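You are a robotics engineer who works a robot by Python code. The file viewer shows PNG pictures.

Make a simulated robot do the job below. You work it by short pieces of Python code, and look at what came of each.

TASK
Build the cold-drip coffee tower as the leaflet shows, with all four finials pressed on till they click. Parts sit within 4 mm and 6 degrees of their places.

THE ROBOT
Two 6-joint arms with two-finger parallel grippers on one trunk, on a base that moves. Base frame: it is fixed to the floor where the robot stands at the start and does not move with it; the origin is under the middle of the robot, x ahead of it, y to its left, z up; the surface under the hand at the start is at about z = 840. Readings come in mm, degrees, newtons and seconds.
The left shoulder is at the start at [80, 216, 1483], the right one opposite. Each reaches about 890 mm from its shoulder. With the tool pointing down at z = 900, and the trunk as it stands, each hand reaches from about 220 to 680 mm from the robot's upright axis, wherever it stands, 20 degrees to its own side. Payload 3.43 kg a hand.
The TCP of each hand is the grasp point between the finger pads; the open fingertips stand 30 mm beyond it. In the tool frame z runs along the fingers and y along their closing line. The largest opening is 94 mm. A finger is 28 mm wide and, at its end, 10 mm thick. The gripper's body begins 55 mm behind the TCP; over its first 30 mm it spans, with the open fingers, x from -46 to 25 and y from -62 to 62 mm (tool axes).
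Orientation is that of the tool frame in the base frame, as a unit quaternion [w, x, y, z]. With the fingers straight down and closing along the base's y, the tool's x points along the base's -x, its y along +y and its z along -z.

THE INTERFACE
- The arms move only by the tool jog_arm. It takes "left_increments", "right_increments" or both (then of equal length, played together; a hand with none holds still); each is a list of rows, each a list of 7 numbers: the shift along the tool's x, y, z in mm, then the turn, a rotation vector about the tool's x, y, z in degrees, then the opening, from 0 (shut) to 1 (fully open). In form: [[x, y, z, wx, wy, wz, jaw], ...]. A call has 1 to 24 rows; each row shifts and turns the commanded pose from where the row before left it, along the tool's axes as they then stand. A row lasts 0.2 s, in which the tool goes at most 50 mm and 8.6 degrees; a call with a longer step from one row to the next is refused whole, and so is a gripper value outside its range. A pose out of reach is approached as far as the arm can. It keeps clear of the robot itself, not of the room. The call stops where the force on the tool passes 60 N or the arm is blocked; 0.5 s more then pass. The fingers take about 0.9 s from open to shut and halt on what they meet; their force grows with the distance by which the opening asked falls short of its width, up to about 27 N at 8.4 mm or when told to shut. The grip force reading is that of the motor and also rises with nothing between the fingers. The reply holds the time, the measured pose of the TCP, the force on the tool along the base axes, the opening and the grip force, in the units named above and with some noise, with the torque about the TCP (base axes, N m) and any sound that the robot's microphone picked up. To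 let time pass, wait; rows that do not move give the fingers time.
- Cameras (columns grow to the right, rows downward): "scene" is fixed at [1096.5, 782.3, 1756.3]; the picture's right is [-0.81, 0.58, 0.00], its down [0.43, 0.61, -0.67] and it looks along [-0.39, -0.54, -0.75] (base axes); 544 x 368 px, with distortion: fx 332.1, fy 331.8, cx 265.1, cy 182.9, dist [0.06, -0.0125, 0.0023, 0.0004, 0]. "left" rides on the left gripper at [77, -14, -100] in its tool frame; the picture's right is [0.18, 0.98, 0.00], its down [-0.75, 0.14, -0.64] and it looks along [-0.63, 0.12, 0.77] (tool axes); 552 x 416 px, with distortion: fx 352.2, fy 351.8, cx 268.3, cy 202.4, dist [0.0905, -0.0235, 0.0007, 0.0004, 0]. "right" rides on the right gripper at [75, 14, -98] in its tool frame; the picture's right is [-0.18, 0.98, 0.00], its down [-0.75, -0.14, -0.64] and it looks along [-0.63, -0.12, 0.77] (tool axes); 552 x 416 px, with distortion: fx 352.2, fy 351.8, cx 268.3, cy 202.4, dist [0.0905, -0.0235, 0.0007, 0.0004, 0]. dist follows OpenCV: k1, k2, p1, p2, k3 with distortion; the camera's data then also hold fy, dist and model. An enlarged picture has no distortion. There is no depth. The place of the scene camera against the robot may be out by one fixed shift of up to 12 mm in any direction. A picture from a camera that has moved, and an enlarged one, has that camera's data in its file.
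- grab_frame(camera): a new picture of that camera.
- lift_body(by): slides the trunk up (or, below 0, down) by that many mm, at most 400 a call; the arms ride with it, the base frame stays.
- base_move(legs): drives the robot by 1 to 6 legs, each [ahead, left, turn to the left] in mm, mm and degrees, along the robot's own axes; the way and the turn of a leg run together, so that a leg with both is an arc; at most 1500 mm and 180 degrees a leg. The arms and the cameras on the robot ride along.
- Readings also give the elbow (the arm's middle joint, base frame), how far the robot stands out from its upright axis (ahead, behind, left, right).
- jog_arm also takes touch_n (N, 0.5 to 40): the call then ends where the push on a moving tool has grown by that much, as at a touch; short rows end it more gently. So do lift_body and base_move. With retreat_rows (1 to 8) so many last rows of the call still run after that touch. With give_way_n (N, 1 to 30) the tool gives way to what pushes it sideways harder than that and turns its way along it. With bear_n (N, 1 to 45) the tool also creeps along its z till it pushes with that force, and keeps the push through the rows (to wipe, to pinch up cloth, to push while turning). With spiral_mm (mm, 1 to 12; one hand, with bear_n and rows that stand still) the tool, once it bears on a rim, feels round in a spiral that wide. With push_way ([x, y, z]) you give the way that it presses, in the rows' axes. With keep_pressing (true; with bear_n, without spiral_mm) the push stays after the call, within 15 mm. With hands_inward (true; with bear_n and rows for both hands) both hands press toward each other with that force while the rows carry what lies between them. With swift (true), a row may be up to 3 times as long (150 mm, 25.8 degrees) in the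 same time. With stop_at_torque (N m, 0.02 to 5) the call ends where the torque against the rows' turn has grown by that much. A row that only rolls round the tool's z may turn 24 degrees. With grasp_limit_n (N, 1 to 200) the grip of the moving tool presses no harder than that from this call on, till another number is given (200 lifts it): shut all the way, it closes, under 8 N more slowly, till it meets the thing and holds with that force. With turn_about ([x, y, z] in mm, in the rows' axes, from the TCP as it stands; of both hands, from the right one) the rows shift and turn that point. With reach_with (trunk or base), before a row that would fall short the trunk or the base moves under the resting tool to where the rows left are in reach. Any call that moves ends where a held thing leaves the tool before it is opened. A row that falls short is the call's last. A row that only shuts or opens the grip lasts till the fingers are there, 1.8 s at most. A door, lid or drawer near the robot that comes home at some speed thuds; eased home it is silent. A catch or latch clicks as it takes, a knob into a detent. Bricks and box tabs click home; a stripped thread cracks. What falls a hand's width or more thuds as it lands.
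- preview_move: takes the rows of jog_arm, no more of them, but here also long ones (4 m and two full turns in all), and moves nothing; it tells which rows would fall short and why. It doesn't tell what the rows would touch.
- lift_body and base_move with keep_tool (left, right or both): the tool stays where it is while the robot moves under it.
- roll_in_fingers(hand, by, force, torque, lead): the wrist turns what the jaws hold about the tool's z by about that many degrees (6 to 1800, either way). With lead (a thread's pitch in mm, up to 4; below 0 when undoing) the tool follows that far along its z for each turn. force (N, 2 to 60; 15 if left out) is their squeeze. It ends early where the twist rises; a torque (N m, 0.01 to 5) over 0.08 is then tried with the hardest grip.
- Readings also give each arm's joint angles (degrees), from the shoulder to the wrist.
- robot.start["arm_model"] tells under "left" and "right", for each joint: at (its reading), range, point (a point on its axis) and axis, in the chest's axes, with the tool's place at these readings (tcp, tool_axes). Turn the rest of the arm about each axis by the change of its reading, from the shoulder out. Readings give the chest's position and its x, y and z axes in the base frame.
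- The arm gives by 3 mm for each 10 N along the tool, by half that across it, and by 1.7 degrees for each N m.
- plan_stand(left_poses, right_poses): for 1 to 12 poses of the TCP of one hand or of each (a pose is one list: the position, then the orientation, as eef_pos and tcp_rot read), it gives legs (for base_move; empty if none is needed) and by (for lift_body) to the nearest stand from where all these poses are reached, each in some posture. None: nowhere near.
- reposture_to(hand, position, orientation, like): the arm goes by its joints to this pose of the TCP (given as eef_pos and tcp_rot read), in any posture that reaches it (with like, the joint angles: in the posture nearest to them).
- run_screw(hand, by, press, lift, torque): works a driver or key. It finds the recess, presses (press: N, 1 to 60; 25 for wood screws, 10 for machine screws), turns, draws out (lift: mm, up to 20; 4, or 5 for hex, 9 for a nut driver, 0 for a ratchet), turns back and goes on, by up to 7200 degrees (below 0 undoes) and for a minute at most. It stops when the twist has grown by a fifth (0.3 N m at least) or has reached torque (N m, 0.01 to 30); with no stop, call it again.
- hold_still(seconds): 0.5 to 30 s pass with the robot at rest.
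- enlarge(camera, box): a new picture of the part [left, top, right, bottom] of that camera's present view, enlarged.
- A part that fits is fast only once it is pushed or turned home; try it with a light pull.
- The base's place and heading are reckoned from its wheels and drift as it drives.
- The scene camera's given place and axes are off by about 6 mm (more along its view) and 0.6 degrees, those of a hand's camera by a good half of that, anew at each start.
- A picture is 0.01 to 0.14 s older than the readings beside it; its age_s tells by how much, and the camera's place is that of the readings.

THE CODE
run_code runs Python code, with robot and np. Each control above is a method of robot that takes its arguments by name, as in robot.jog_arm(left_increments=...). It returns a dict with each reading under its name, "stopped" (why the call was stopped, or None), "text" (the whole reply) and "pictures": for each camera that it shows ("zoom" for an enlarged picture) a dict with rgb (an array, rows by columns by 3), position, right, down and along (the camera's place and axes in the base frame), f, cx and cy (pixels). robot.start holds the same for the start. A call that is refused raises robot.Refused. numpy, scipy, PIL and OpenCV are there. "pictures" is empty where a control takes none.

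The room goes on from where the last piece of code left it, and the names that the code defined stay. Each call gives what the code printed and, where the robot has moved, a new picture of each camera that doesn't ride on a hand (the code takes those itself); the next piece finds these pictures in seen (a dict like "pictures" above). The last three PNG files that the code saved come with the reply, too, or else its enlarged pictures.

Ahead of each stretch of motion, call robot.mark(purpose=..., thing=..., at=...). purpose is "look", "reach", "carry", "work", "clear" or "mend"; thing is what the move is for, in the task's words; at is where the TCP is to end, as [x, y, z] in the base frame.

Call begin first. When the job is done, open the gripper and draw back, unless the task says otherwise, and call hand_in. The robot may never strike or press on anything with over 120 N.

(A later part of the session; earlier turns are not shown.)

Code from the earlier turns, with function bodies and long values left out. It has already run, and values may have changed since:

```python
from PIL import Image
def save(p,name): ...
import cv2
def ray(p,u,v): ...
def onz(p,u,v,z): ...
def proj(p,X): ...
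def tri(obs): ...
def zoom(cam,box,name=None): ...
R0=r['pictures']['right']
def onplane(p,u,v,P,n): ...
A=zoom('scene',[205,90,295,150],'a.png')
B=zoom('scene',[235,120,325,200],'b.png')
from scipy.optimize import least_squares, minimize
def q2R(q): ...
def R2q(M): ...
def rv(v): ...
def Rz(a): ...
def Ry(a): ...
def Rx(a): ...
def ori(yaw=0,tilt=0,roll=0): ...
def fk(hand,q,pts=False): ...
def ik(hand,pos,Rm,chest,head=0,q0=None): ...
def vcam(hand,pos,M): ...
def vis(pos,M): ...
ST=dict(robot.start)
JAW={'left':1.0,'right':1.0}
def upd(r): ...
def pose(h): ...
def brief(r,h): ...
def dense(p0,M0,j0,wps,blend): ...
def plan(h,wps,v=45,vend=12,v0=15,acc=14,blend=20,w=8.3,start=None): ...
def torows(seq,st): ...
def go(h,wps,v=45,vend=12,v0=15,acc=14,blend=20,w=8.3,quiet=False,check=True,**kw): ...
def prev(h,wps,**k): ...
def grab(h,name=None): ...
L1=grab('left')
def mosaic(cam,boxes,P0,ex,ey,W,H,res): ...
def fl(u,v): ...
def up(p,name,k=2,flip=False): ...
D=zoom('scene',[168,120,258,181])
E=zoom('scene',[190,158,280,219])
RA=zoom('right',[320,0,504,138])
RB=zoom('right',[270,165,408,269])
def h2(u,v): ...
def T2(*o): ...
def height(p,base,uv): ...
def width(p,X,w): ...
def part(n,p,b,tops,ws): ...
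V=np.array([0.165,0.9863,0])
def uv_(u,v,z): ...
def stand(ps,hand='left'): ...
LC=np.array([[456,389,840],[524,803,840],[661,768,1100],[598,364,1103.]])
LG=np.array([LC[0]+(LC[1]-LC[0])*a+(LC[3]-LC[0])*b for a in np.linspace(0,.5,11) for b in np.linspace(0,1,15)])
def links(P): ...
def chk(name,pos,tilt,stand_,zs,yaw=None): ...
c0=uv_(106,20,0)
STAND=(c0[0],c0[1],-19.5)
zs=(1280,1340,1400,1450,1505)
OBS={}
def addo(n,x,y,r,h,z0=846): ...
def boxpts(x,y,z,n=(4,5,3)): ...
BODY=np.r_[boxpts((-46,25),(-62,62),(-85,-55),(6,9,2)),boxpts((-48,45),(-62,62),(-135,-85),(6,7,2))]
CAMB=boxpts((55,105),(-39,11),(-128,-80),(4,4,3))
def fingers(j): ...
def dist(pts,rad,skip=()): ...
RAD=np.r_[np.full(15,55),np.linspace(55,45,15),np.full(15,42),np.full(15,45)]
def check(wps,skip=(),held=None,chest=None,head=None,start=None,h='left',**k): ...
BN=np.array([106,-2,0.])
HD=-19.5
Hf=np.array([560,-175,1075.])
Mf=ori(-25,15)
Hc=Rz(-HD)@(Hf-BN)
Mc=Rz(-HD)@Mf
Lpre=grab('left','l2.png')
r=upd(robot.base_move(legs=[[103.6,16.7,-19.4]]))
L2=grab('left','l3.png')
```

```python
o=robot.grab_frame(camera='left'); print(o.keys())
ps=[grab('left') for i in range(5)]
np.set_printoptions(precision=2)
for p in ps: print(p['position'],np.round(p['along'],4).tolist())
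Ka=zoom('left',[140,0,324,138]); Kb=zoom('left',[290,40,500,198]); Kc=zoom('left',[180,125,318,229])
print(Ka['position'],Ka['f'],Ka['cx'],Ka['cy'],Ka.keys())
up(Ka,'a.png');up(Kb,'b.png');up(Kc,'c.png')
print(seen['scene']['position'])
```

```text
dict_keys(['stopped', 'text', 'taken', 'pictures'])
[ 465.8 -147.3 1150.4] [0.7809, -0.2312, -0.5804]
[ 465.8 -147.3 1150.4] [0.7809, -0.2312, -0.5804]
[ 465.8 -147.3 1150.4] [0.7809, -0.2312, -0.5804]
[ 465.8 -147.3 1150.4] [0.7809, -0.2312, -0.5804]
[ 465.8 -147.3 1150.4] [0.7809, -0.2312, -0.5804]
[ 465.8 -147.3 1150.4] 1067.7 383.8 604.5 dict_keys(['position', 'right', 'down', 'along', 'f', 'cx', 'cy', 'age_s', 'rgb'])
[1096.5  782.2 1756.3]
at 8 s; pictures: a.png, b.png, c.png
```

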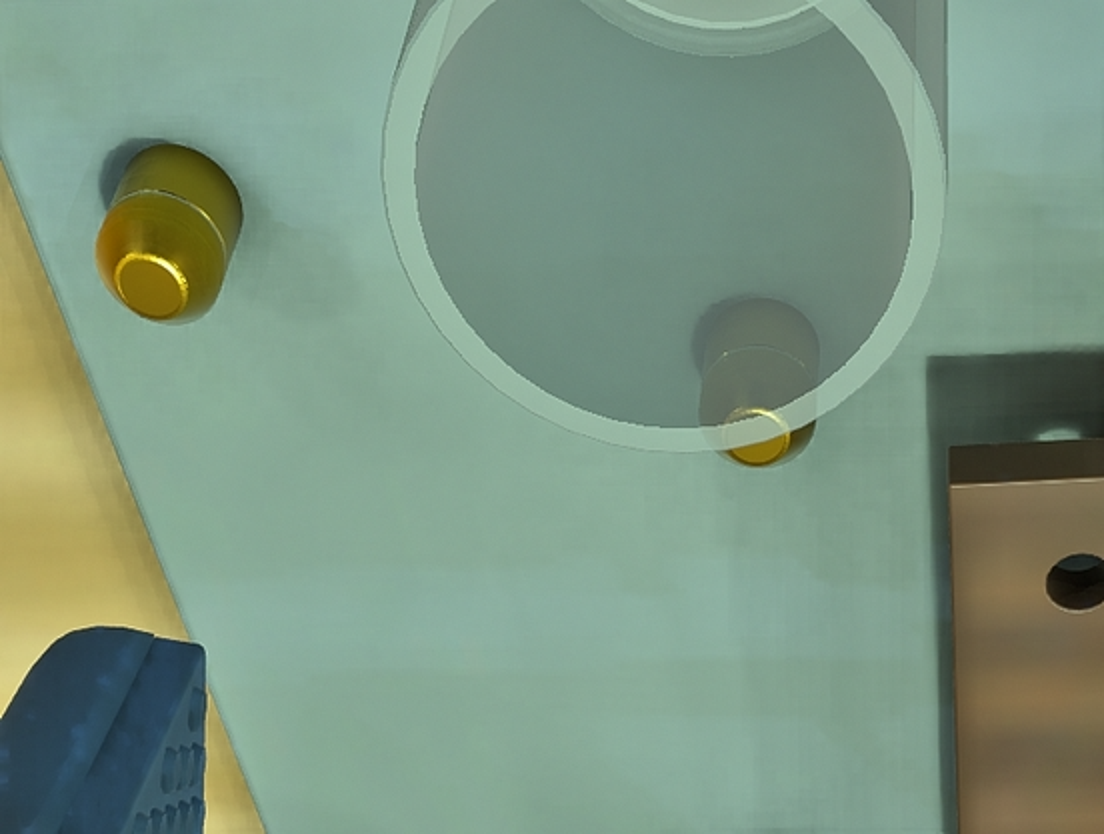

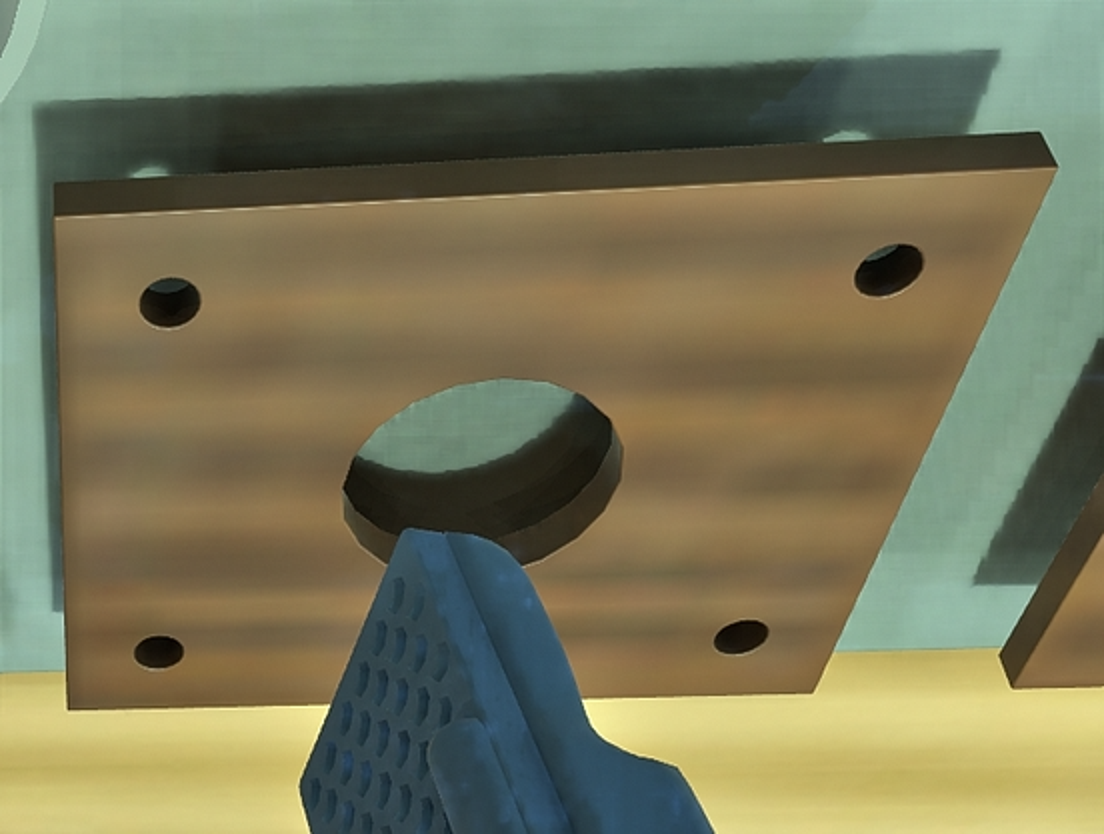

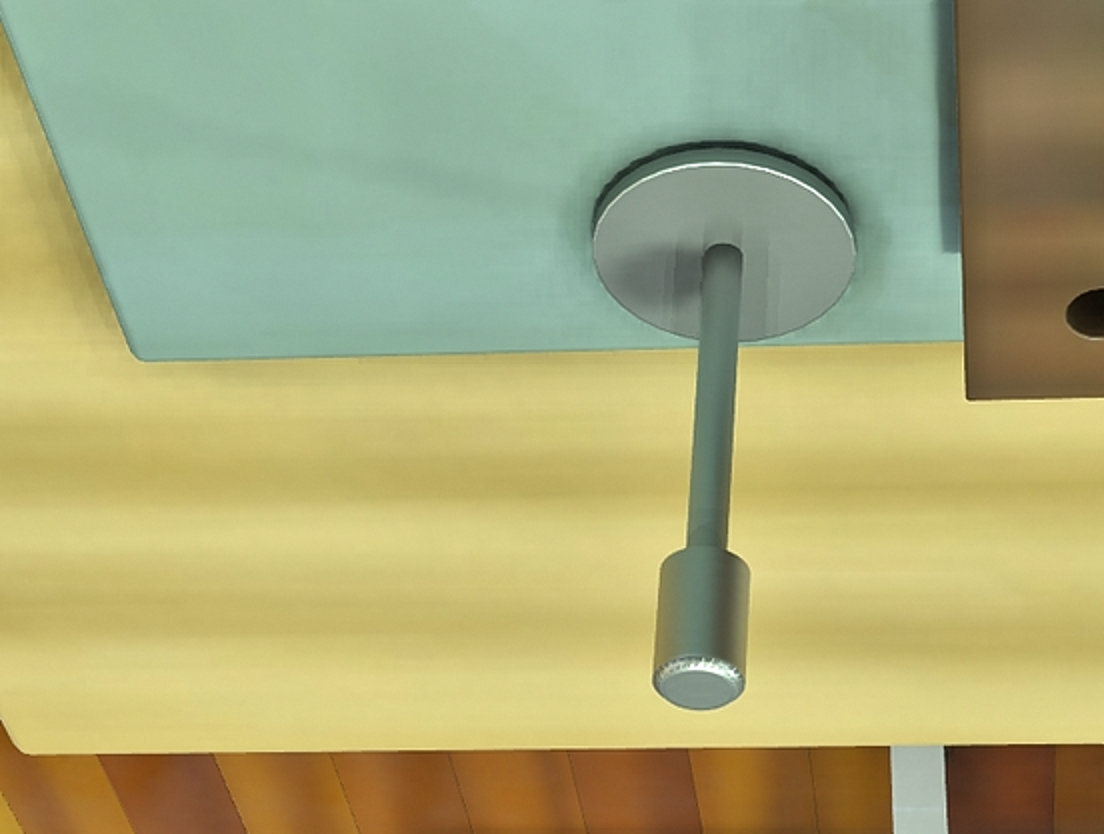

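```python
Fa=zoom('left',[105,95,235,193]); Fb=zoom('left',[310,125,440,223])
up(Fa,'a.png');up(Fb,'b.png')
t,M=pose('left'); print(M.T@(L2['position']-t), np.round([M.T@L2['right'],M.T@L2['down'],M.T@L2['along']],4).tolist())
Image.fromarray(Lpre['rgb']).resize((1656,1248),Image.BICUBIC).crop((0,0,1656,820)).save('c.png')
```

```text
[  76.26  -16.65 -100.28] [[0.1857, 0.9826, -0.0026], [-0.7542, 0.1408, -0.6413], [-0.6298, 0.1211, 0.7673]]
at 8 s; pictures: a.png, b.png, c.png
```

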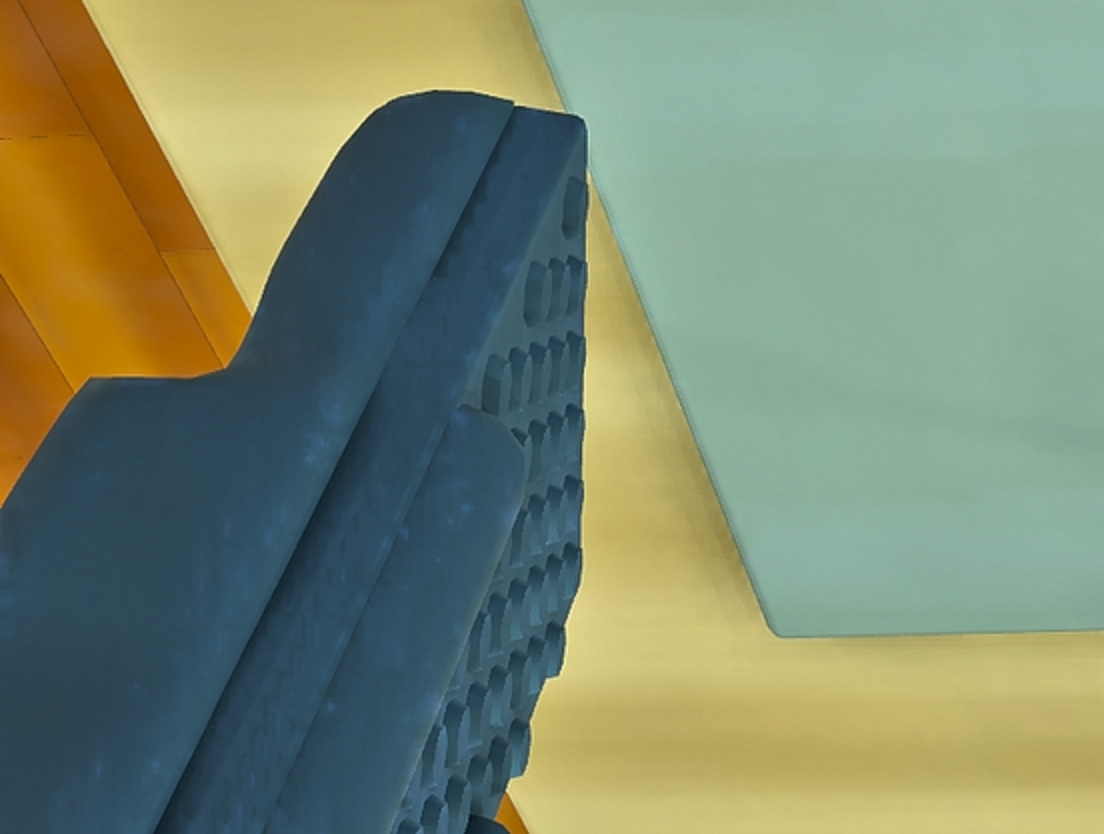

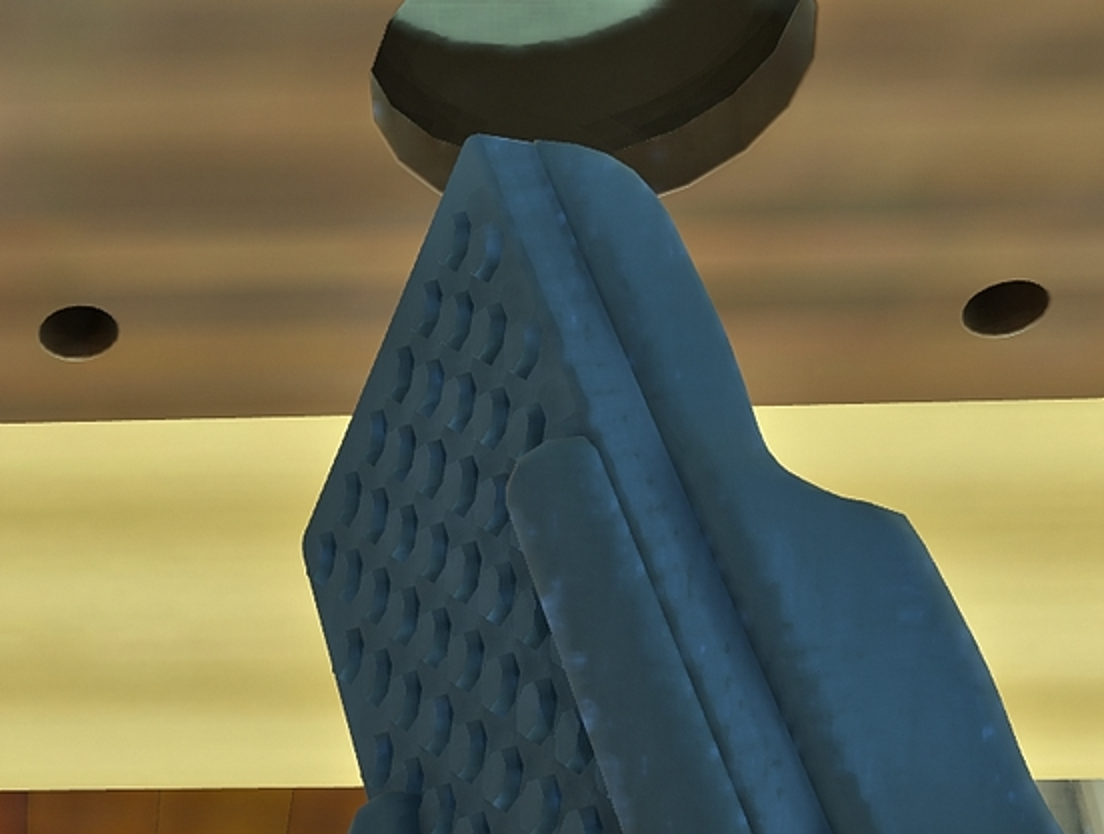

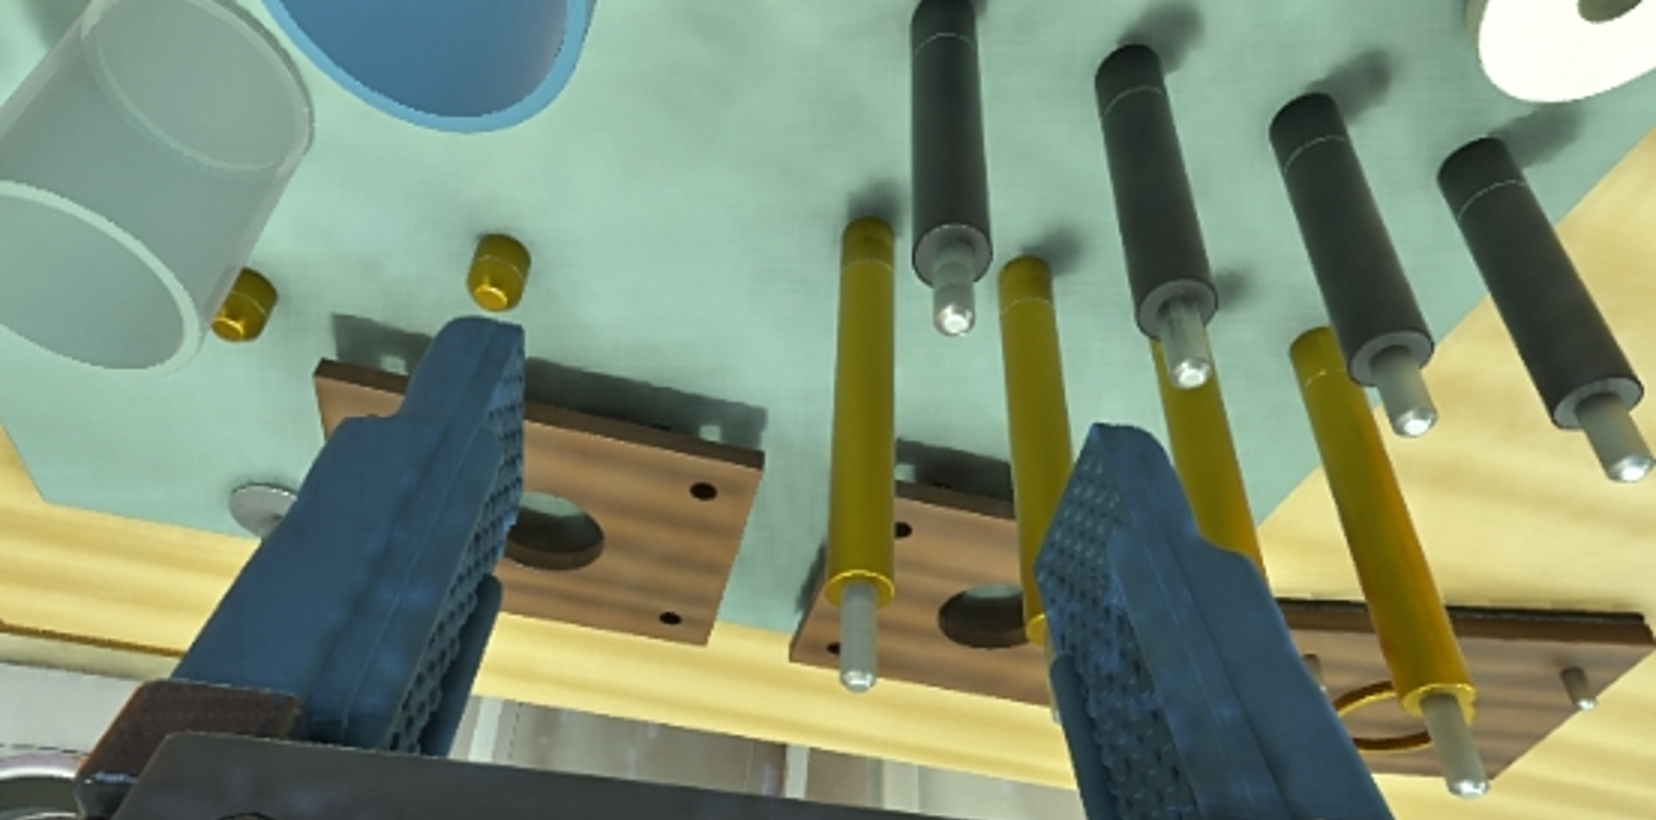

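```python
r=upd(robot.hold_still(seconds=0.5)); brief(r,'left'); print(r['chest position'],r['chest axes'],r['robot x, y, heading'])
p=grab('left'); t,M=pose('left'); print(p['position'],M.T@(p['position']-t), np.round([M.T@p['right'],M.T@p['down'],M.T@p['along']],4).tolist())
p=grab('right'); t,M=pose('right'); print(p['position'],M.T@(p['position']-t))
M=q2R([0.36,-0.46,0.801,0.129]); print('L1',M.T@(L1['position']-np.array([410.7,214.0,1076.8])), np.round([M.T@L1['right'],M.T@L1['along']],4).tolist())
M=Mc; print('Lpre',M.T@(Lpre['position']-np.array([486.8,-10.4,1073.6])), np.round([M.T@Lpre['right'],M.T@Lpre['along']],4).tolist())
```

```text
left t 8.8 pos [ 562.8 -174.9 1073.8] F [-0.6, -0.3, -1.2] T [-0.04, -0.01, -0.04] gap 80.1 gf 0.1 q [-32.2, 14.4, 0.0, 106.5, -7.0, -107.4, 24.1] | stopped: None []
[107.4, -0.9, 1483.1] [[0.9426, -0.334, -0.0004], [0.334, 0.9426, 0.0001], [0.0003, -0.0002, 1.0]] [105.4, -2.3, -19.6]
[ 464.5 -144.9 1150. ] [ 78.65 -14.39 -99.88] [[0.1864, 0.9825, -0.0025], [-0.7537, 0.1413, -0.6419], [-0.6303, 0.1215, 0.7667]]
[ 491.4 -416.4 1168.3] [ 73.76  14.3  -96.8 ]
L1 [ 78.17 -13.43 -99.84] [[0.1849, 0.9827, 0.0013], [-0.6311, 0.1178, 0.7667]]
Lpre [  77.37  -15.82 -100.14] [[0.1884, 0.9821, 0.001], [-0.6298, 0.12, 0.7675]]
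at 9 s; pictures: scene
```

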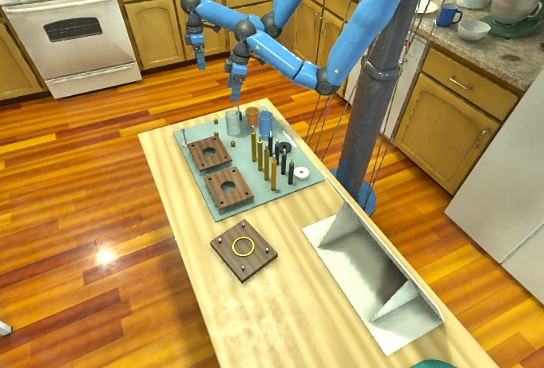

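```python
Kb2=zoom('left',[290,40,500,198]); print(Kb2['position'])
def shift(a,b,box):
    g=lambda p:cv2.cvtColor(p['rgb'],cv2.COLOR_RGB2GRAY).astype(np.float32)[box[1]:box[3],box[0]:box[2]]
    w=cv2.createHanningWindow(g(a).shape[::-1],cv2.CV_32F)
    return cv2.phaseCorrelate(g(a),g(b),w)
print(shift(Kb,Kb2,[0,20,552,250]))
X=onz(Kb,*h2(170,302),880); print(X,proj(Kb2,X)-proj(Kb,X))
Ka2=zoom('left',[140,0,324,138]); print(shift(Ka,Ka2,[0,0,552,300])); X=onz(Ka,*h2(660,300),940); print(proj(Ka2,X)-proj(Ka,X))
save(Ka2,'a.png')
```

```text
[ 464.5 -144.9 1150. ]
((-3.332203302179323, 1.3873407670608628), 0.9240258193954274)
[ 678.28 -166.2   880.  ] [[-6.47  2.18]]
((-1.8048328211688158, 2.5197868571291053), 0.9002187248512551)
[[-9.34  5.3 ]]
at 9 s; pictures: a.png
```

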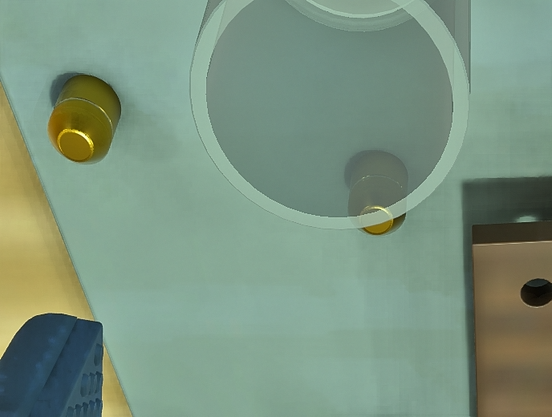

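```python
LOG=[]
for i in range(5):
    r=upd(robot.hold_still(seconds=0.5)); p=zoom('left',[290,40,500,198]); t,M=pose('left')
    print(t,ST['left_tcp_rot'],p['position'],np.round(p['along'],4).tolist(),np.round(shift(Kb2,p,[0,20,552,250])[0],2),ST['right_eef_pos'],ST['chest position'])
    LOG.append((t,M,p))
save(p,'a.png')
```

```text
[ 562.5 -174.6 1074. ] [0.127, 0.214, 0.968, -0.029] [ 464.1 -144.7 1150.2] [0.7827, -0.2312, -0.5778] [-0.16  0.06] [555.8, -454.4, 1071.8] [106.9, -0.5, 1483.1]
[ 562.7 -174.8 1073.9] [0.127, 0.214, 0.968, -0.029] [ 464.4 -144.9 1150.1] [0.7825, -0.2311, -0.5781] [ 0.43 -0.15] [556.0, -454.6, 1071.6] [107.2, -0.8, 1483.1]
[ 562.9 -174.9 1073.8] [0.127, 0.214, 0.968, -0.029] [ 464.5 -145.  1150. ] [0.7825, -0.231, -0.5782] [ 0.53 -0.22] [556.1, -454.6, 1071.5] [107.4, -0.9, 1483.1]
[ 562.8 -174.9 1073.8] [0.127, 0.214, 0.968, -0.029] [ 464.5 -144.9 1150.1] [0.7825, -0.2311, -0.5781] [ 0.5  -0.22] [556.1, -454.6, 1071.5] [107.3, -0.9, 1483.1]
[ 562.8 -174.8 1073.9] [0.127, 0.214, 0.968, -0.029] [ 464.4 -144.9 1150.1] [0.7825, -0.2311, -0.5781] [ 0.39 -0.15] [556.1, -454.6, 1071.5] [107.3, -0.8, 1483.1]
at 11 s; pictures: scene, a.png
```

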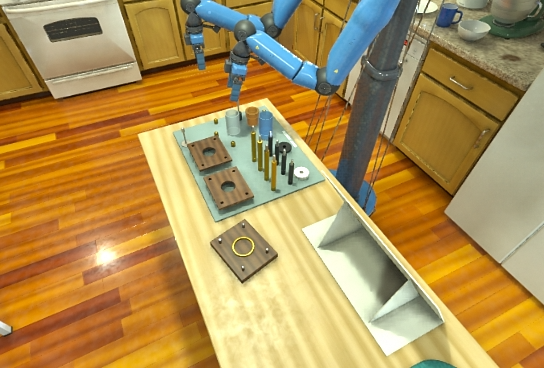

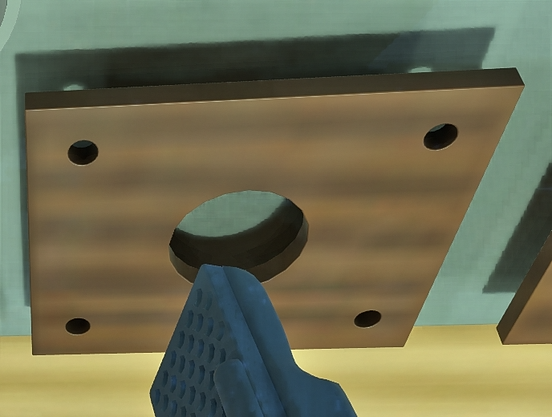

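```python
def lk(a,b,pts):
    g=lambda p:cv2.cvtColor(p['rgb'],cv2.COLOR_RGB2GRAY)
    P=np.array([h2(*q) for q in pts],np.float32).reshape(-1,1,2)
    Q,st,_=cv2.calcOpticalFlowPyrLK(g(a),g(b),P,None,winSize=(31,31),maxLevel=2)
    return [tuple(q) for q in Q.reshape(-1,2)]
Kc2=zoom('left',[180,125,318,229])
OB=[] # (cam,frame,pic,name,u,v,sigma)
def ob(cam,p,d,k=2,frame=1,sig=None,new=None):
    names=list(d); pts=[d[n] for n in names]
    if new is not None: uv=lk(p,new,pts); p=new
    else: uv=[((u+.5)/k-.5,(v+.5)/k-.5) for u,v in pts]
    for n,q in zip(names,uv): OB.append((cam,frame,p,n,q[0],q[1],sig or 0.8))
ob('scene',D,dict(f1=(579,146),f0=(783,262),ft=(173,95),fd=(214,283),s1c0=(224,292),s1c1=(595,181),s1c2=(774,478),s1c3=(381,610),s1h0=(297,312),s1h1=(562,230),s1h2=(695,456),s1h3=(417,547),mat0=(57,147),s1b2=(774,498)))
ob('scene',E,dict(s0c0=(160,236),s0c1=(557,99),s0c2=(773,459),s0c3=(348,616),s0h0=(240,257),s0h1=(525,159),s0h2=(685,431),s0h3=(385,542)))
ob('scene',A,dict(f2=(128,355)))
ob('scene',B,dict(b0=(491,324),b1=(421,229),b2=(356,139),b3=(294,56),d0=(657,364),d1=(586,273),d2=(519,187),d3=(456,105)),sig=1.2)
ob('left',Ka,dict(f2=(152,286),f1=(757,436)),new=Ka2)
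ob('left',Kb,dict(s1c1=(55,217),s1c2=(1057,167),s1c3=(813,692),s1c0=(67,710),s1h1=(170,303),s1h2=(889,270),s1h3=(741,637),s1h0=(159,652),s1b2=(1041,132),s0c0=(1015,688)),new=Kb2)
ob('left',Kc,dict(ft=(699,688),fd=(724,251),mat0=(136,361)),new=Kc2)
ob('left',Lpre,dict(f0=(492,294),f1=(232,323),s1c2=(764,468),s1c3=(708,645),s1h2=(703,491),s1h3=(670,618),s1c1=(314,376),s0c0=(789,661),s0h1=(902,530),b3=(857,680),b0=(1469,789),d3=(956,322),d2=(1191,374),d1=(1416,423),d0=(1632,468),mat0=(44,500)),k=3,frame=0,sig=0.6)
ob('right',RA,dict(f1=(256,628),f0=(940,332)),frame=0)
ob('right',RB,dict(ft=(609,716),fd=(521,302),s1c0=(809,442)),frame=0)
FING=[(Fa,(586,120),(1,-1)),(Fa,(581,590),(-1,-1)),(Fb,(473,134),(1,1)),(Fb,(303,542),(-1,1))]
NOM=(np.array([77,-14,-100.]),np.array([[0.186,0.9826,0.0],[-0.754,0.1414,-0.6416],[-0.6303,0.120,0.767]]))
u_,_,vt=np.linalg.svd(NOM[1]); NOM=(np.array([77.5,-14.4,-99.8]),u_@vt)
DEL={'left':np.zeros(6),'right':np.zeros(6),'scene':np.zeros(6)}
def corr(p,d):
    Ax=np.array([p['right'],p['down'],p['along']]).T; u_,_,vt=np.linalg.svd(Ax); Ax=u_@vt
    q={k:v for k,v in p.items()}; q['position']=p['position']+Ax@d[:3]; N=Ax@rv(d[3:])
    q['right'],q['down'],q['along']=N.T; return q
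def toolcam(p):
    q=dict(p); q['position']=NOM[0]; q['right'],q['down'],q['along']=NOM[1]; return q
PT={}; EXTRA=[]
def ba(verbose=True):
    names=sorted({o[3] for o in OB if sum(x[3]==o[3] for x in OB)>1})
    for n in names:
        if n not in PT: PT[n]=tri([(o[2],o[4],o[5]) for o in OB if o[3]==n])[0]
    groups={}
    for o in OB:
        if o[3] in names: groups.setdefault(id(o[2]),[]).append(o)
    poses=sorted({tuple(np.round(g[0][2]['position']/3)) for g in groups.values() if g[0][0]=='left'})
    npz=len(poses)
    def f(x,split=False):
        d=dict(left=x[:6],right=x[6:12],scene=x[12:18]); fr=x[18:21]; pe=x[23:23+6*npz].reshape(-1,6); P=dict(zip(names,x[23+6*npz:].reshape(-1,3)))
        out=[];lab=[]
        for g in groups.values():
            dd=d[g[0][0]]
            if g[0][0]=='left': dd=dd+pe[poses.index(tuple(np.round(g[0][2]['position']/3)))]
            X=np.array([P[o[3]] for o in g])
            if g[0][1]==0: X=X@Rz(fr[2]).T+[fr[0],fr[1],0]
            e_=(proj(corr(g[0][2],dd),X)-np.array([o[4:6] for o in g]))/np.array([[o[6]] for o in g]); out.append(e_.ravel()); lab+=[(o[0],o[3],np.round(k,1)) for o,k in zip(g,e_)]
        for p,uv,s in FING:
            e_=(proj(corr(toolcam(p),d['left']),[s[0]*x[21],s[1]*(40.05+x[22]),30])[0]-h2(*uv))/np.array([2,4.]); out.append(e_); lab.append(('fing',s,np.round(e_,1)))
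        out+=[x[:3]/2.5,x[3:6]/.3,x[6:9]/2.5,x[9:12]/.3,x[12:15]/8,x[15:18]/.5,fr/[4,4,.3],[(x[21]-13.5)/1,(x[22]-.5)/1],(pe/[.3,.3,.3,.05,.05,.05]).ravel()]
        for fn in EXTRA: out.append(fn(P))
        if split: return lab,pe
        return np.concatenate(out)
    x0=np.r_[DEL['left'],DEL['right'],DEL['scene'],0,0,0,13.5,.5,np.zeros(6*npz),np.concatenate([PT[n] for n in names])]
    s=least_squares(f,x0,loss='soft_l1',f_scale=1.5,max_nfev=40); x=s.x
    DEL.update(left=x[:6],right=x[6:12],scene=x[12:18]); PT.update(zip(names,x[23+6*npz:].reshape(-1,3)))
    sd=np.sqrt(np.diag(np.linalg.inv(s.jac.T@s.jac)))
    print('left',x[:6],'sd',sd[:6],'\nscene',x[12:18],'sd',sd[12:18],'\nframe',x[18:23],'rms',np.sqrt(np.mean(s.fun**2)))
    lab,pe=f(x,True); print([l for l in lab if np.abs(l[2]).max()>1.6]); print('pose errs max',np.abs(pe).max(0))
    if verbose:
        for i,n in enumerate(names): print(n,PT[n],sd[23+6*npz+3*i:26+6*npz+3*i])
EXTRA.append(lambda P:np.array([P[n][2]-P['s1c0'][2] for n in P if n[:3] in('s1c','s1h','s0c','s0h')]+[P[n][2]-P['f1'][2] for n in ('f0','f2')]+[P[n][2]-P['b0'][2] for n in P if n in('b1','b2','b3')]+[P[n][2]-P['d0'][2] for n in P if n in('d1','d2','d3')]+list(P['ft'][:2]-P['fd'][:2]))/0.2)
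ba(); save(Kc2,'a.png')
```

```text
left [ 0.58 -1.65 -0.38 -0.01 -0.15  0.12] sd [0.5  0.57 1.87 0.17 0.18 0.12] 
scene [ 0.22  3.55 -5.76 -0.17 -0.32  0.18] sd [4.62 4.66 7.84 0.16 0.19 0.19] 
frame [-2.7  -1.72  0.41 12.98 -1.35] rms 1.8461102045383233
[('scene', 'fd', array([2.6, 1.1])), ('scene', 'mat0', array([ -3.2, -14.3])), ('left', 'mat0', array([ 2.5, -0.5])), ('left', 'f0', array([-0.3,  1.9])), ('left', 'f1', array([-0.7,  3.4])), ('left', 'mat0', array([-17.5,  -4.6]))]
pose errs max [0.04 0.17 0.1  0.02 0.03 0.01]
b0 [ 629.67  166.6  1016.  ] [2.29 2.29 1.68]
b3 [ 602.53    5.04 1016.  ] [1.93 1.28 1.67]
d0 [560.85 178.14 966.42] [2.08 2.36 1.89]
d1 [552.12 124.66 966.43] [1.95 2.   1.89]
d2 [543.14  70.8  966.42] [1.83 1.67 1.89]
d3 [534.38  17.1  966.44] [1.73 1.37 1.9 ]
f0 [ 623.45 -117.32  866.9 ] [1.78 0.87 2.39]
f1 [ 649.15 -208.64  866.92] [1.88 0.95 2.39]
f2 [ 606.13 -287.2   866.94] [1.74 1.33 2.4 ]
fd [ 774.47 -237.9   848.47] [2.48 1.2  2.47]
ft [ 774.45 -237.94  929.74] [2.48 1.18 2.04]
mat0 [ 781.78 -356.39  842.3 ] [3.28 2.39 3.28]
s0c0 [817.11  -5.13 875.93] [2.7  1.5  2.26]
s0h1 [712.14  32.09 875.96] [2.26 1.53 2.26]
s1b2 [683.9  -24.11 866.59] [2.06 1.19 2.31]
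s1c0 [ 784.22 -202.13  875.9 ] [2.51 1.12 2.25]
s1c1 [ 657.87 -180.97  875.88] [1.88 0.85 2.26]
s1c2 [683.92 -24.18 875.85] [2.03 1.18 2.25]
s1c3 [810.35 -45.3  875.82] [2.66 1.33 2.26]
s1h0 [ 769.36 -179.61  875.9 ] [2.43 1.07 2.26]
s1h1 [ 679.45 -164.67  875.91] [1.98 0.85 2.26]
s1h2 [698.95 -46.71 875.92] [2.09 1.1  2.26]
s1h3 [788.9  -61.88 875.92] [2.53 1.22 2.26]
at 11 s; pictures: a.png
```

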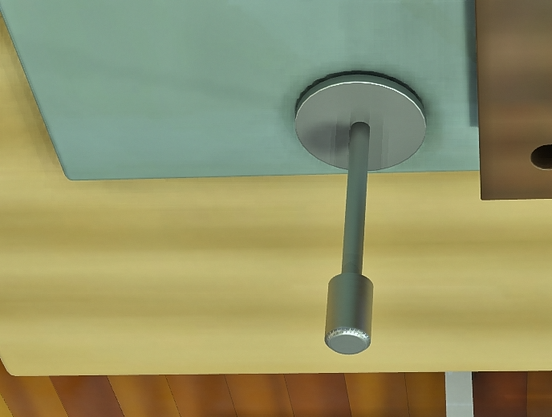

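```python
def C_(cam,p): return corr(p,DEL[cam])
print([(o[0],o[4],o[5],onz(C_(o[0],o[2]),o[4],o[5],845)) for o in OB if o[3]=='mat0'])
print(onz(C_('left',Kc2),*h2(968,400),875.9), onz(C_('right',R0),250,218,845))
Zb=zoom('scene',[200,214,290,286]); up(Zb,'a.png')
D2=zoom('scene',[168,120,258,181]); save(D2,'b.png')
```

```text
[('scene', 28.25, 73.25, array([ 786.61, -340.41,  845.  ])), ('left', np.float32(23.685024), np.float32(176.93314), array([ 779.45, -355.69,  845.  ])), ('left', 14.333333333333334, 166.33333333333334, array([ 781.35, -337.9 ,  845.  ]))]
[ 785.11 -201.45  875.9 ] [ 783.35 -338.15  845.  ]
at 11 s; pictures: a.png, b.png
```

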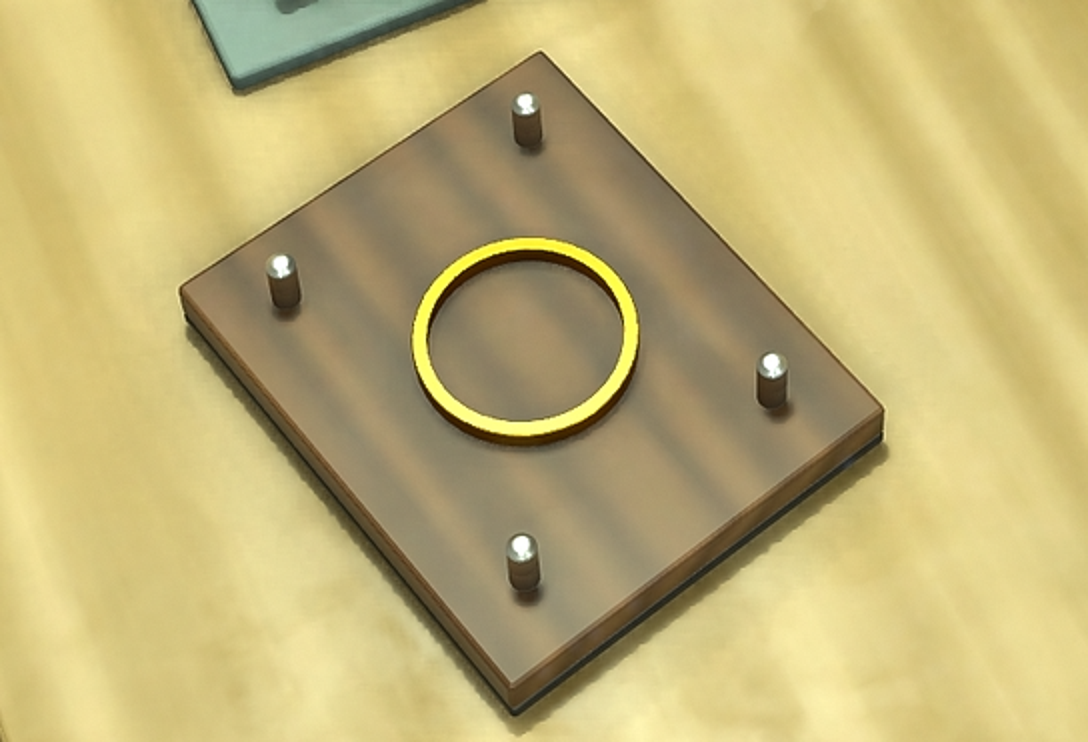

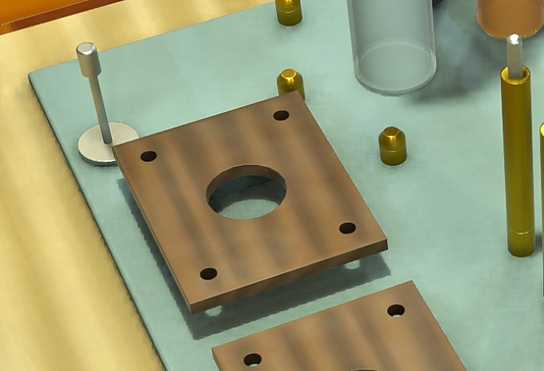

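```python
OB[:]=[o for o in OB if not(o[3]=='mat0' and o[0]=='left' and o[1]==1)]
ob('left',Kc2,dict(mat0=(67.5,180)),k=1,sig=1.5)
ba(False)
from scipy.ndimage import map_coordinates, gaussian_filter
def circ(c,r,n=72,a0=0,a1=360):
    a=np.radians(np.linspace(a0,a1,n,endpoint=(a1-a0)<360)); return np.array(c,float)+r*np.stack([np.cos(a),np.sin(a),0*a],1)
def findedges(p,X,srch,closed=False,minmag=4):
    uv=proj(p,X); t=np.gradient(uv,axis=0); t/=np.linalg.norm(t,axis=1)[:,None]+1e-9; nrm=np.stack([t[:,1],-t[:,0]],1)
    if '_g' not in p: p['_g']=gaussian_filter(p['rgb'].astype(float),(0.7,0.7,0))
    im=p['_g']; s=np.arange(-srch-1,srch+1.01,0.25); H,W=im.shape[:2]
    Q=uv[:,None]+nrm[:,None]*s[None,:,None]
    prof=np.stack([map_coordinates(im[...,c],[Q[...,1],Q[...,0]],order=1,mode='nearest') for c in range(3)],-1)
    g=np.linalg.norm(prof[:,8:]-prof[:,:-8],axis=2)/2; ss=s[4:-4]
    g2=g*np.exp(-0.5*(ss/(srch*1.2))**2); k=g2.argmax(1); mag=g[np.arange(len(k)),k]
    off=np.array([ (lambda w:(w*ss[max(0,kk-4):kk+5]).sum()/w.sum())(np.maximum(gg[max(0,kk-4):kk+5]-0.6*gg[kk],1e-6)) for gg,kk in zip(g,k)])
    ok=(mag>minmag)&(uv[:,0]>srch+2)&(uv[:,0]<W-srch-3)&(uv[:,1]>srch+2)&(uv[:,1]<H-srch-3)&(k>0)&(k<len(ss)-1)
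    return uv+nrm*off[:,None],nrm,ok
def efit(model,x0,srchs=(8,4,2.5,2),prior=None,minmag=4):
    "model(x)->list of (pic,X)"
    x=np.array(x0,float)
    for sr in srchs:
        E_=[findedges(p,X,sr,minmag=minmag) for p,X in model(x)]
        def f(y):
            o=[(((proj(p,X)-e[0])*e[1]).sum(1))[e[2]] for (p,X),e in zip(model(y),E_)]
            if prior is not None: o.append((y-np.array(x0))/np.array(prior))
            return np.concatenate(o)
        s=least_squares(f,x,loss='cauchy',f_scale=max(0.5,sr/4)); x=s.x
    print('fit',x,'n',len(s.fun),'med',np.median(np.abs(s.fun)).round(2)); return x
def draw(p,curves,name=None,k=2,flip=False):
    a=cv2.resize(p['rgb'],None,fx=k,fy=k,interpolation=cv2.INTER_CUBIC)
    for X in curves:
        for u,v in proj(p,X):
            if abs(u)<5e3 and abs(v)<5e3: cv2.circle(a,(int(round(((u+.5)*k-.5)*16)),int(round(((v+.5)*k-.5)*16))),16,(255,0,255),-1,cv2.LINE_AA,4)
    if flip: a=a[::-1,::-1]
    if name: Image.fromarray(a).save(name)
    return a
def side(ims,name):
    H=max(i.shape[0] for i in ims); Image.fromarray(np.concatenate([np.pad(i,((0,H-i.shape[0]),(0,4),(0,0))) for i in ims],1)).save(name)
a1,a2=C_('left',Ka2),C_('scene',A)
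c=onz(a2,*h2(325,291),937); print(c)
m=lambda x:[(p,circ(x[:3],r)) for p in (a1,a2) for r in x[3:5]]
xc=efit(m,[c[0],c[1],937,29,25.5],srchs=(5,3,2,2))
zb=C_('scene',Zb)
for zz in (858,862):
    P=np.array([onz(zb,*h2(*q),zz) for q in [(541,51),(181,291),(513,683),(884,409)]]); print(P.mean(0),[np.linalg.norm(P[i]-P[i-1]).round(1) for i in range(4)], height(zb,P[2],(514,714)))
P=np.array([onz(zb,*h2(*q),858) for q in [(528,136),(286,296),(524,579),(772,395)]]); print(P,P.mean(0),[np.linalg.norm(P[i]-P[i-1]).round(1) for i in range(4)],[height(zb,P[i],q) for i,q in enumerate([(525,102),(281,264),(521,545),(772,363)])],width(zb,P[2],31))
c=onz(zb,*h2(526,336),863); xr=efit(lambda x:[(zb,circ([x[0],x[1],863],r)) for r in x[2:4]],[c[0],c[1],34,29.5],srchs=(3,2,2))
side([draw(a1,[X for p,X in m(xc)[:2]],k=1),draw(a2,[X for p,X in m(xc)[:2]],k=1)],'a.png')
```

```text
left [ 0.27 -1.91 -0.3  -0.1  -0.03  0.1 ] sd [0.48 0.57 1.96 0.17 0.17 0.12] 
scene [ -1.54   3.28 -10.33  -0.21  -0.22   0.01] sd [4.5  4.72 9.28 0.16 0.19 0.18] 
frame [-2.83  2.24  0.1  12.96 -1.37] rms 0.5030418286658932
[('scene', 'fd', array([1.9, 0.8])), ('left', 'f1', array([-1.5,  2. ]))]
pose errs max [0.06 0.06 0.02 0.01 0.   0.01]
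[ 574.81 -194.58  937.  ]
fit [ 575.19 -195.28  938.02   28.65   25.51] n 256 med 0.33
[851.75 313.4  858.  ] [np.float64(166.8), np.float64(137.3), np.float64(164.7), np.float64(135.6)] (np.float64(838.6099713538666), np.float64(0.788262677260405))
[852.86 315.5  862.  ] [np.float64(166.0), np.float64(136.7), np.float64(163.9), np.float64(135.0)] (np.float64(842.6957845697335), np.float64(0.7847741132918647))
[[810.83 250.08 858.  ]
 [901.69 256.26 858.  ]
 [893.38 375.84 858.  ]
 [801.75 368.68 858.  ]] [851.91 312.71 858.  ] [np.float64(118.9), np.float64(91.1), np.float64(119.9), np.float64(91.9)] [(np.float64(876.6270003930427), np.float64(0.037009463691300405)), (np.float64(875.8770899820905), np.float64(0.37648546468266114)), (np.float64(878.273042378859), np.float64(0.22822863444798525)), (np.float64(876.3716360190219), np.float64(0.021945958029903737))] 8.802212537402278
fit [851.37 311.71  33.45  29.45] n 144 med 0.11
at 11 s; pictures: a.png
```

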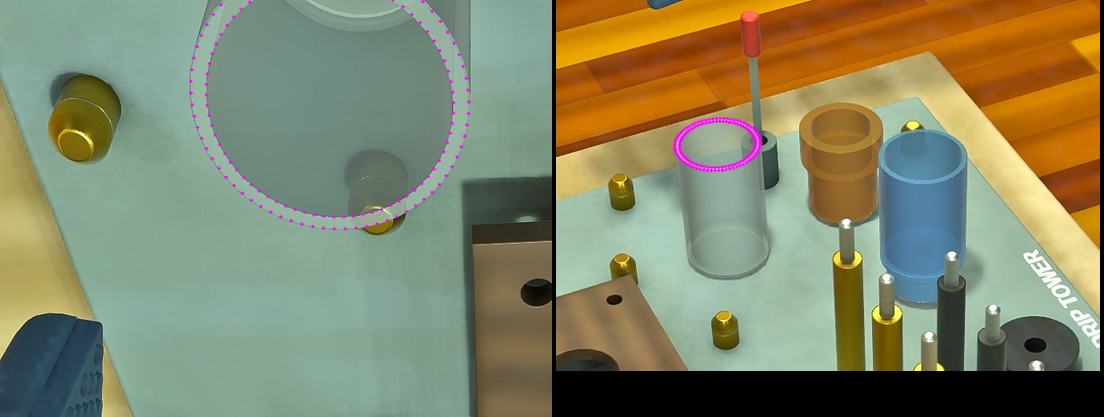

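```python
import time
def campose(p):
    Ax=np.array([p['right'],p['down'],p['along']]).T; u_,_,vt=np.linalg.svd(Ax); M=u_@vt@NOM[1]
    return p['position']-M@NOM[0],M
CUR={}
def sync():
    p=grab('left'); CUR['p']=p; CUR['pose']=campose(p); CUR['t']=ST['time']; return CUR['pose']
def rpose(h): return np.array(ST[h+'_eef_pos'],float), q2R(ST[h+'_tcp_rot'])
def pose(h):
    if h!='left': return rpose(h)
    if CUR.get('t')!=ST['time']: sync()
    return CUR['pose']
def brief(r,h):
    p,M=pose(h); known=set(k for k in robot.start)|{'left joints allow a turn about the tool\'s z of'}
    extra=[l for l in r['text'].split('\n') if l.split(':')[0] not in known]
    print('t',r.get('time'),'cam',p,'rd-cam',np.array(r[h+'_eef_pos'])-p,'F',r.get(h+'_contact_force'),'T',r.get(h+'_torque'),'gap',r.get(h+'_finger_gap'),'gf',r.get(h+'_finger_force'),'ch',r['chest position'][2],'| stopped:',r['stopped'],extra)
def jog(rows,**k):
    r=upd(robot.jog_arm(left_increments=[[float(x) for x in w] for w in rows],**k)); JAW['left']=rows[-1][6]; brief(r,'left'); return r
def grip(j,n=1,**k): return jog([[0,0,0,0,0,0,j]]*n,**k)
for n in OBS: OBS[n][:2]+=[6,0.5]
for n in ('b0','b3','d0','d1','d2','d3','f0','f1','f2'): OBS[n][:2]=PT[n][:2]
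OBS['base']=np.array([852,312,105,840,880.])
G=np.array([575.2,-195.3,934.]); Mg=ori(-18,8)
ch=np.array(ST['chest position'])-[0,0,38]; p0,M0=pose('left')
check([(G+[0,0,50],Mg,0.85),(G,Mg,0.85)],skip=('carafe',),chest=ch,start=(p0-[0,0,38],M0))
check([(G+[0,0,60],Mg,0.6),([700,-60,1075],ori(-5,8)),([790,170,1060],ori(8,8)),([851.5,312,985],ori(12,8))],skip=('carafe',),held=(np.array([[-0,0,-88.]])@Mg,29),chest=ch,start=(G,Mg))
```

```text
rows 5 ikerr 0.0 {'arm': (61, 'needle', 4), 'body': (10, 'needle', 4), 'cam': (37, 'needle', 4), 'fing': (21, 'needle', 4)} J4 83.0 103.0 J6min -106.0 qend [-31.39  18.01   0.    83.09  -4.35 -94.37  32.4 ]
rows 18 ikerr 2.0 {'arm': (73, 'needle', 0), 'body': (15, 'needle', 0), 'cam': (45, 'needle', 0), 'fing': (24, 'needle', 0), 'held': (-12, 'base', 17)} J4 55.0 98.0 J6min -115.0 qend [ 32.5   40.61   0.    54.91   0.12 -87.52  -0.9 ]
at 11 s; pictures: none, as the robot has not moved
```

```python
robot.mark(purpose='reach',thing='carafe',at=G.tolist())
r=upd(robot.lift_body(by=-38)); brief(r,'left')
r=go('left',[(G+[0,0,50],Mg,0.85),(G,Mg,0.85)],vend=8)
time.sleep(0.5)
p=grab('left','a.png'); Kd=zoom('left',[130,20,406,228]); a1=C_('left',Kd)
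m=lambda x:[(a1,circ([x[0],x[1],x[2]],r)) for r in (28.65,25.5)]
x=efit(m,xc[:3],srchs=(10,5,3)); draw(a1,[X for p,X in m(x)],'b.png',k=1)
t,M=pose('left'); print(M.T@(x-t))
```

```text
t 12.5 cam [ 560.55 -173.09 1036.33] rd-cam [ 0.95 -0.21 -0.63] F [0.3, -0.4, 2.0] T [0.04, -0.01, 0.0] gap 80.1 gf 0.0 ch 1447.3 | stopped: None []
t 13.9 cam [ 576.34 -196.58  933.29] rd-cam [-0.64  0.88 -1.29] F [0.7, 0.9, -0.5] T [0.02, -0.02, -0.03] gap 80.1 gf 0.0 ch 1447.3 | stopped: None []
   err [ 1.14 -1.28 -0.71] [0.08 0.03 0.13] rows 5
fit [ 575.03 -194.73  938.54] n 85 med 0.35
[ 1.07  1.36 -5.44]
at 14 s; pictures: scene, a.png, b.png
```

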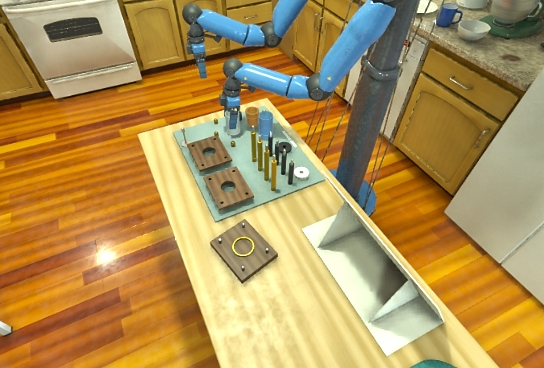

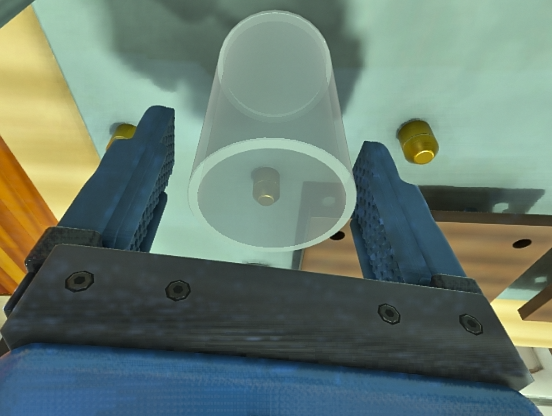

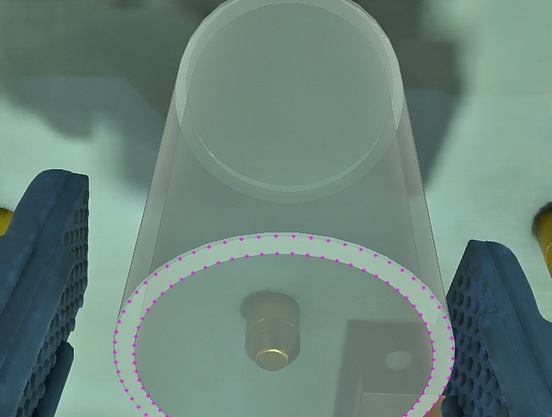

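```python
Ke=zoom('left',[370,100,540,260]); up(Ke,'c.png')
r=jog([[0.5,1.2,0,0,0,0,0.8],[0,0,0,0,0,0,0.0]])
Kd=zoom('left',[110,0,450,256]); a1=C_('left',Kd)
m=lambda x:[(a1,circ([x[0],x[1],x[2]],r)) for r in (28.65,25.5)]+[(a1,circ([x[3],x[4],846],28.65,40,90,270))]
x=efit(m,[575,-195,938.5,575,-195],srchs=(6,3,2)); draw(a1,[X for p,X in m(x)],'b.png',k=2)
t,M=pose('left'); print(M.T@(x[:3]-t))
```

```text
t 15.2 cam [ 574.7  -196.09  933.39] rd-cam [ 0.9  -0.71  0.21] F [-0.3, 0.2, 1.2] T [-0.01, 0.01, 0.0] gap 60.8 gf 27.1 ch 1447.3 | stopped: None []
fit [ 573.71 -195.18  937.96  572.77 -195.02] n 148 med 0.18
[ 0.58  0.56 -4.69]
at 15 s; pictures: scene, c.png, b.png
```

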